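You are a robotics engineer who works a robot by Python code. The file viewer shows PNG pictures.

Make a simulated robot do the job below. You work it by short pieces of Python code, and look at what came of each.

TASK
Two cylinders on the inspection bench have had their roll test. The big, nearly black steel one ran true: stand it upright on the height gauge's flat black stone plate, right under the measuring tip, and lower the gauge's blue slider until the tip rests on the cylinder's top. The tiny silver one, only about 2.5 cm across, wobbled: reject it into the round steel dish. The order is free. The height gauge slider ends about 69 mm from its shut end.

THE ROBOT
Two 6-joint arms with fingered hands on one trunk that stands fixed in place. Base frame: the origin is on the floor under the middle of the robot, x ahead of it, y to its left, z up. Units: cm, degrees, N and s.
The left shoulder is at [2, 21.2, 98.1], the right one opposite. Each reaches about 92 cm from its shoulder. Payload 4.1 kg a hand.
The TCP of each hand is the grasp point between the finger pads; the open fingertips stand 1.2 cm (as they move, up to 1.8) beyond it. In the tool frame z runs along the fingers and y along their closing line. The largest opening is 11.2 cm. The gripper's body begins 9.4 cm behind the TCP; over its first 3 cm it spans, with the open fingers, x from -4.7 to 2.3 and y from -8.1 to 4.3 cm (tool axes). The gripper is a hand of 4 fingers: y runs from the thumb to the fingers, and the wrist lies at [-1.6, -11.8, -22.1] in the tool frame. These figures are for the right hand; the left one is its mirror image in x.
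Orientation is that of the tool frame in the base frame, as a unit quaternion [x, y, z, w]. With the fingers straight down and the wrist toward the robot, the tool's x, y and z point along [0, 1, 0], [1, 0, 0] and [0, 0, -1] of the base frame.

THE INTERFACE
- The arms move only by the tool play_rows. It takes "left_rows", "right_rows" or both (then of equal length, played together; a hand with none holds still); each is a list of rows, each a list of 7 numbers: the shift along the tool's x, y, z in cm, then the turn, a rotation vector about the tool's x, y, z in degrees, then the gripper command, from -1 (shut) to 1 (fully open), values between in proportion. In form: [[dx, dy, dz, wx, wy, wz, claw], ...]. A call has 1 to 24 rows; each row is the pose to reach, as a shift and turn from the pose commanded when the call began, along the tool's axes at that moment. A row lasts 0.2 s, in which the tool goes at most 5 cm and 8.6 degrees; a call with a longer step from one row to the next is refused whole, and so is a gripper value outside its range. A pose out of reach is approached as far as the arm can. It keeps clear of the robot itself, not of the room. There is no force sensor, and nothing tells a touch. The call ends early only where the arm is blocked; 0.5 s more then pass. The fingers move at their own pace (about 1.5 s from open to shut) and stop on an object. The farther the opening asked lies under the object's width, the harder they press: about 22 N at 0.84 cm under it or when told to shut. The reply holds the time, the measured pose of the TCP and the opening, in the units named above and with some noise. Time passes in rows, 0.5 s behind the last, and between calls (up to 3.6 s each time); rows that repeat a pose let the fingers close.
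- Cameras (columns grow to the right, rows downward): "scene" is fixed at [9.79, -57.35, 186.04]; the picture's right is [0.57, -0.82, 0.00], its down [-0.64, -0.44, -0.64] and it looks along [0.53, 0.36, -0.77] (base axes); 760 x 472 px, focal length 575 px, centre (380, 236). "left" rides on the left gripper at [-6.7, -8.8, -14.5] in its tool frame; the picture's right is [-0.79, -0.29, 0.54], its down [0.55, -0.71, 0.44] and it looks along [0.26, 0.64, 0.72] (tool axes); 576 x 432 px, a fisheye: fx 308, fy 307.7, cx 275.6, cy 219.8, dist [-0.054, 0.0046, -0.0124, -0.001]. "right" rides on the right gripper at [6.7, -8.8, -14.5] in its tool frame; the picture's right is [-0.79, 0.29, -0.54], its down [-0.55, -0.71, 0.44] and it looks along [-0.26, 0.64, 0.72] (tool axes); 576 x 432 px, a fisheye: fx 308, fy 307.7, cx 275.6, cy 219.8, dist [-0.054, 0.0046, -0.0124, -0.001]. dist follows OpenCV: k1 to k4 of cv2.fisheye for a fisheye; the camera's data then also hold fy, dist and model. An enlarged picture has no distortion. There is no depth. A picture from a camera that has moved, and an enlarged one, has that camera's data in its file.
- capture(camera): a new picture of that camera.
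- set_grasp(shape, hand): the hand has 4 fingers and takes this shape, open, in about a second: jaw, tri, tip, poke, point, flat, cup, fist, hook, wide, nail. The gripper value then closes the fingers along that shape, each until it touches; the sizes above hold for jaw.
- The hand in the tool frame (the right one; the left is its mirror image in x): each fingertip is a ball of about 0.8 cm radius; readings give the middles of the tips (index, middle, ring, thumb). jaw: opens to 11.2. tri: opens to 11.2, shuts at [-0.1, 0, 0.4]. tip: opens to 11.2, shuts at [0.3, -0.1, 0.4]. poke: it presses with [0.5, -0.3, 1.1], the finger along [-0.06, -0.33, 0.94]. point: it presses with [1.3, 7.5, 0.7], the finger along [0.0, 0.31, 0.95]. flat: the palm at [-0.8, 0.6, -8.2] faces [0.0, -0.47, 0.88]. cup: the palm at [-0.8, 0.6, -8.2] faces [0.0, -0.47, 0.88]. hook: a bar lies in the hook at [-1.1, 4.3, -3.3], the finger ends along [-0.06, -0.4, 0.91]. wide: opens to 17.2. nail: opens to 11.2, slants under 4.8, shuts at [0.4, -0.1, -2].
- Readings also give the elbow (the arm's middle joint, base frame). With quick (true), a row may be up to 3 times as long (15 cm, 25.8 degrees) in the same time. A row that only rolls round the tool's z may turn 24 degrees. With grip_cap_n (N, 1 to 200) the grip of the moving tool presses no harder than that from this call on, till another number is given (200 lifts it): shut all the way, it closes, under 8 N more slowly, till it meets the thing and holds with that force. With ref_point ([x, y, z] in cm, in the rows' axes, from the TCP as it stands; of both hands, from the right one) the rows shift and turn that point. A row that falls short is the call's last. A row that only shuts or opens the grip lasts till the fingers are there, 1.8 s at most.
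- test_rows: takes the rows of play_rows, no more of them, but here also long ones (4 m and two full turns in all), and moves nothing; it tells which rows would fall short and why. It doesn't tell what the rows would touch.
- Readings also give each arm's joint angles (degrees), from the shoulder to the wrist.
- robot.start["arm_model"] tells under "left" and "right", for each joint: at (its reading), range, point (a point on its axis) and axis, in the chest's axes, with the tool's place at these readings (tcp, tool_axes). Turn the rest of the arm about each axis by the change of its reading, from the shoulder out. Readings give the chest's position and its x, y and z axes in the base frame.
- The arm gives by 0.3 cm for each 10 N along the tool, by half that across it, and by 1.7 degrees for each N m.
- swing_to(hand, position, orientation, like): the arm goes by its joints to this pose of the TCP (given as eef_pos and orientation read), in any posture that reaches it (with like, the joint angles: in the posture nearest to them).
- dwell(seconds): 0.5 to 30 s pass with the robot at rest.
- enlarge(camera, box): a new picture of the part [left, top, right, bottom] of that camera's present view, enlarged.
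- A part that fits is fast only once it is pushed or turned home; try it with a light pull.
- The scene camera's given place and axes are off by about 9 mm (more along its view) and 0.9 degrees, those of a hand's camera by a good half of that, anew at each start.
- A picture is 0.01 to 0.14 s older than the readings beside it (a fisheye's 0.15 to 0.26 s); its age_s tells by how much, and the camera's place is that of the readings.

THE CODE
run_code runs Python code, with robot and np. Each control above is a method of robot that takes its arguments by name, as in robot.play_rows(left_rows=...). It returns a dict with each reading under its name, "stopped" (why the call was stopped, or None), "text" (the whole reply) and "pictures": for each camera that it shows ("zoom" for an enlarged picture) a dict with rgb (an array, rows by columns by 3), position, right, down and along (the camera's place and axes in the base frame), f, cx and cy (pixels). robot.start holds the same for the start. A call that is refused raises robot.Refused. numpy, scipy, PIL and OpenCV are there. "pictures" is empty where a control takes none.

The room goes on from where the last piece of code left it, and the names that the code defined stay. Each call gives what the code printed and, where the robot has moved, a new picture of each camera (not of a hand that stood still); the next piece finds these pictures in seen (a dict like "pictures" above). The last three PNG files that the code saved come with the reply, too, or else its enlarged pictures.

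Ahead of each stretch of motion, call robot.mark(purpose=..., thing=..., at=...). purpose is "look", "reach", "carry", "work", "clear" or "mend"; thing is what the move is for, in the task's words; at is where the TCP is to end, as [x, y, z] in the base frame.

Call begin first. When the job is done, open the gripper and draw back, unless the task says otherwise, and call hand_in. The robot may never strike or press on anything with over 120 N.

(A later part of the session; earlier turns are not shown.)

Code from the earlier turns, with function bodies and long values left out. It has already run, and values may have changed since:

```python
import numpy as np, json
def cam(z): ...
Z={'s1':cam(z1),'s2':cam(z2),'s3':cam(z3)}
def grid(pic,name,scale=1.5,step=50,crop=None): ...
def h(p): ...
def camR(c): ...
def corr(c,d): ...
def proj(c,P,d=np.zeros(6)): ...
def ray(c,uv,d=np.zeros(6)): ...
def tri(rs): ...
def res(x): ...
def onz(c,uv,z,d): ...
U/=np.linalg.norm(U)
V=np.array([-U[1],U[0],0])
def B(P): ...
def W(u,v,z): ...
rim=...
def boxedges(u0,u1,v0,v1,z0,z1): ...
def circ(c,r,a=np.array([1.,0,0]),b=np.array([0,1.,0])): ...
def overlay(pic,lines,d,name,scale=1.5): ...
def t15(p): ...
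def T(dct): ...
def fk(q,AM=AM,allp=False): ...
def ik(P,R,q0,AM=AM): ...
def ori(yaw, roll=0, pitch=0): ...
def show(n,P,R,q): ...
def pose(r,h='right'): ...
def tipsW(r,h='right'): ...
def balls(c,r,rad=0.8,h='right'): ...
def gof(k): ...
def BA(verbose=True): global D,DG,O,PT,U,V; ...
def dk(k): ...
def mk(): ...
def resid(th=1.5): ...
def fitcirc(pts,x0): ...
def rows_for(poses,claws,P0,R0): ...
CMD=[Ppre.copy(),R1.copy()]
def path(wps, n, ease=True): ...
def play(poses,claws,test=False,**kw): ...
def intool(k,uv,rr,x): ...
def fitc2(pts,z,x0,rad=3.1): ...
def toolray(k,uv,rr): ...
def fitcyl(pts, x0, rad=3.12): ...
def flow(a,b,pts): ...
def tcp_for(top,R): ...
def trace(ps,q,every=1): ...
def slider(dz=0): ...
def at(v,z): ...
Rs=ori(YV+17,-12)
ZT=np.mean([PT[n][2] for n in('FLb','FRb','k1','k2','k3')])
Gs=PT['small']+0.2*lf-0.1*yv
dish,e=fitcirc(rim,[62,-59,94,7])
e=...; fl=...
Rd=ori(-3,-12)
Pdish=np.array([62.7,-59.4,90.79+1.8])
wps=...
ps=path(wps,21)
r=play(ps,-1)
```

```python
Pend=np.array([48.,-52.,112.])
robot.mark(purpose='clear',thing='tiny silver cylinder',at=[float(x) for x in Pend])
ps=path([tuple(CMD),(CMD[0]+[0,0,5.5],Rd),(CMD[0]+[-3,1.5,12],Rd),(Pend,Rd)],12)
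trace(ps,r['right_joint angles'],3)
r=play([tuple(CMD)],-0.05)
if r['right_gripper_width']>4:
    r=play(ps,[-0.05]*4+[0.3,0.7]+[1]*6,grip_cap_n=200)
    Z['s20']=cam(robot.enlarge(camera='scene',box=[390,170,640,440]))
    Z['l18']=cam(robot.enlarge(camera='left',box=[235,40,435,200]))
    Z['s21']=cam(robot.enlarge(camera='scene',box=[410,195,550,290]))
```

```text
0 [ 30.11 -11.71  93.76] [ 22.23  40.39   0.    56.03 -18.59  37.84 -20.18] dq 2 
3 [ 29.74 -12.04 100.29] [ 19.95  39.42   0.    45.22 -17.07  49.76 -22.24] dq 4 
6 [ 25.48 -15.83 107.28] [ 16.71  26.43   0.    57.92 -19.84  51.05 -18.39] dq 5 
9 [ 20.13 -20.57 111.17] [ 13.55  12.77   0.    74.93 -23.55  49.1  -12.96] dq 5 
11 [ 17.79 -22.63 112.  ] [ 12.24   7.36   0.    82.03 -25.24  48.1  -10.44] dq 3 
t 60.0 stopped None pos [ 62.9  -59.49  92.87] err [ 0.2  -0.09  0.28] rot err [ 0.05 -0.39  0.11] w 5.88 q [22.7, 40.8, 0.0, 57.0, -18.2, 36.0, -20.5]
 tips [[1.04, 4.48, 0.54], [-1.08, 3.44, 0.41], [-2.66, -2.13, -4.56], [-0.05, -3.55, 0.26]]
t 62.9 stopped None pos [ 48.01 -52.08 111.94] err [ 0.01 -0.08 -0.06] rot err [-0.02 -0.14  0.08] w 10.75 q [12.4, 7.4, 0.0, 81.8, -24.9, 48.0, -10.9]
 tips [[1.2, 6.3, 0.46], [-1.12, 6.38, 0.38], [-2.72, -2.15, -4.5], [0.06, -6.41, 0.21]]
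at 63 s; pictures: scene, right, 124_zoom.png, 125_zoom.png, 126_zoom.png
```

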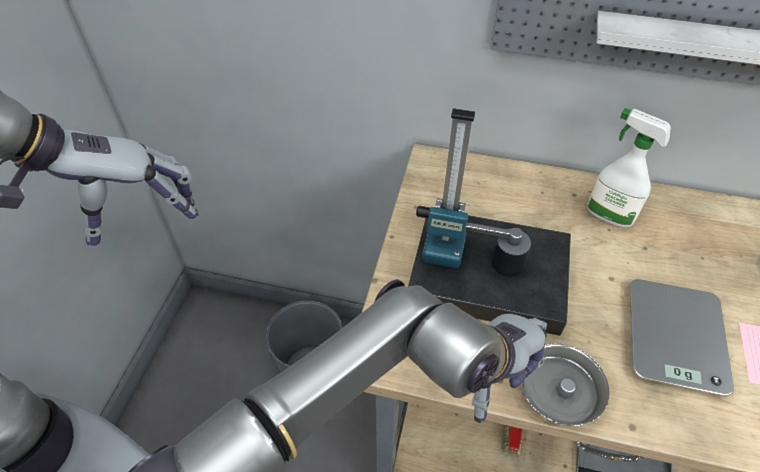

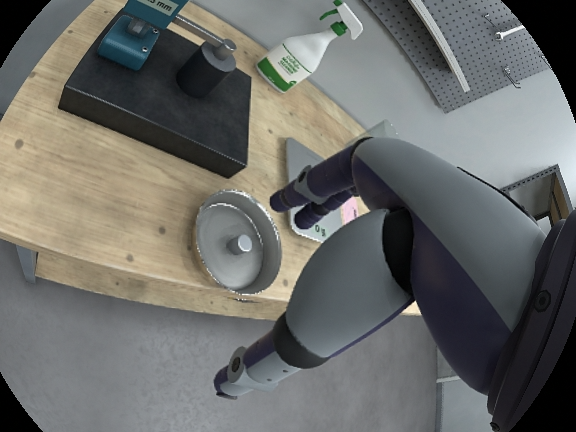

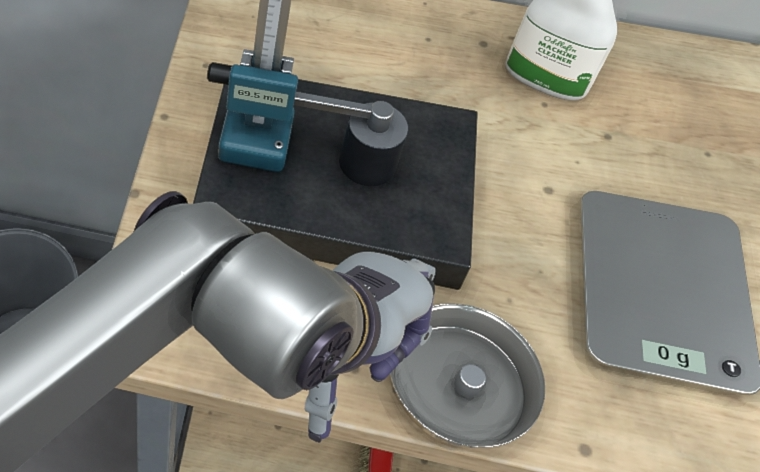

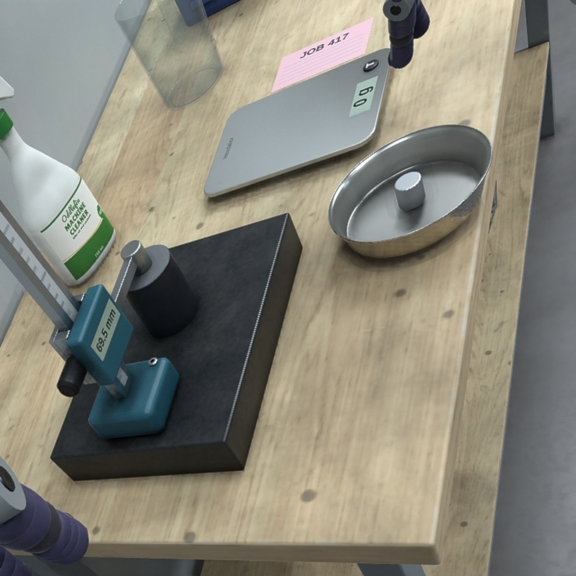

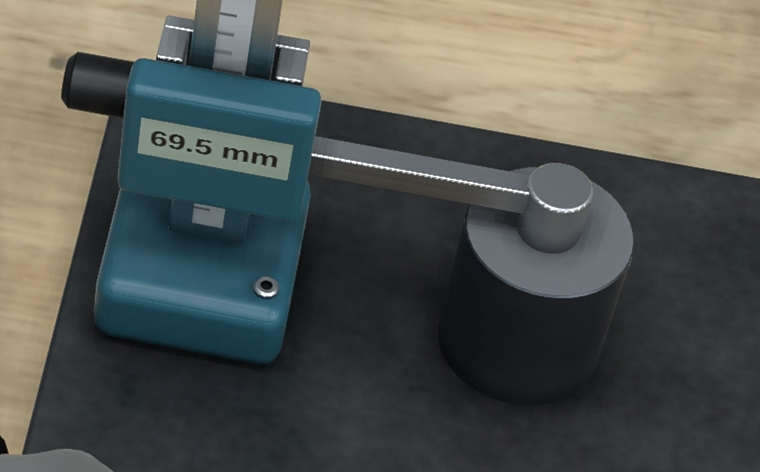

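Request:
hand_in()

```text
Handed in.
```

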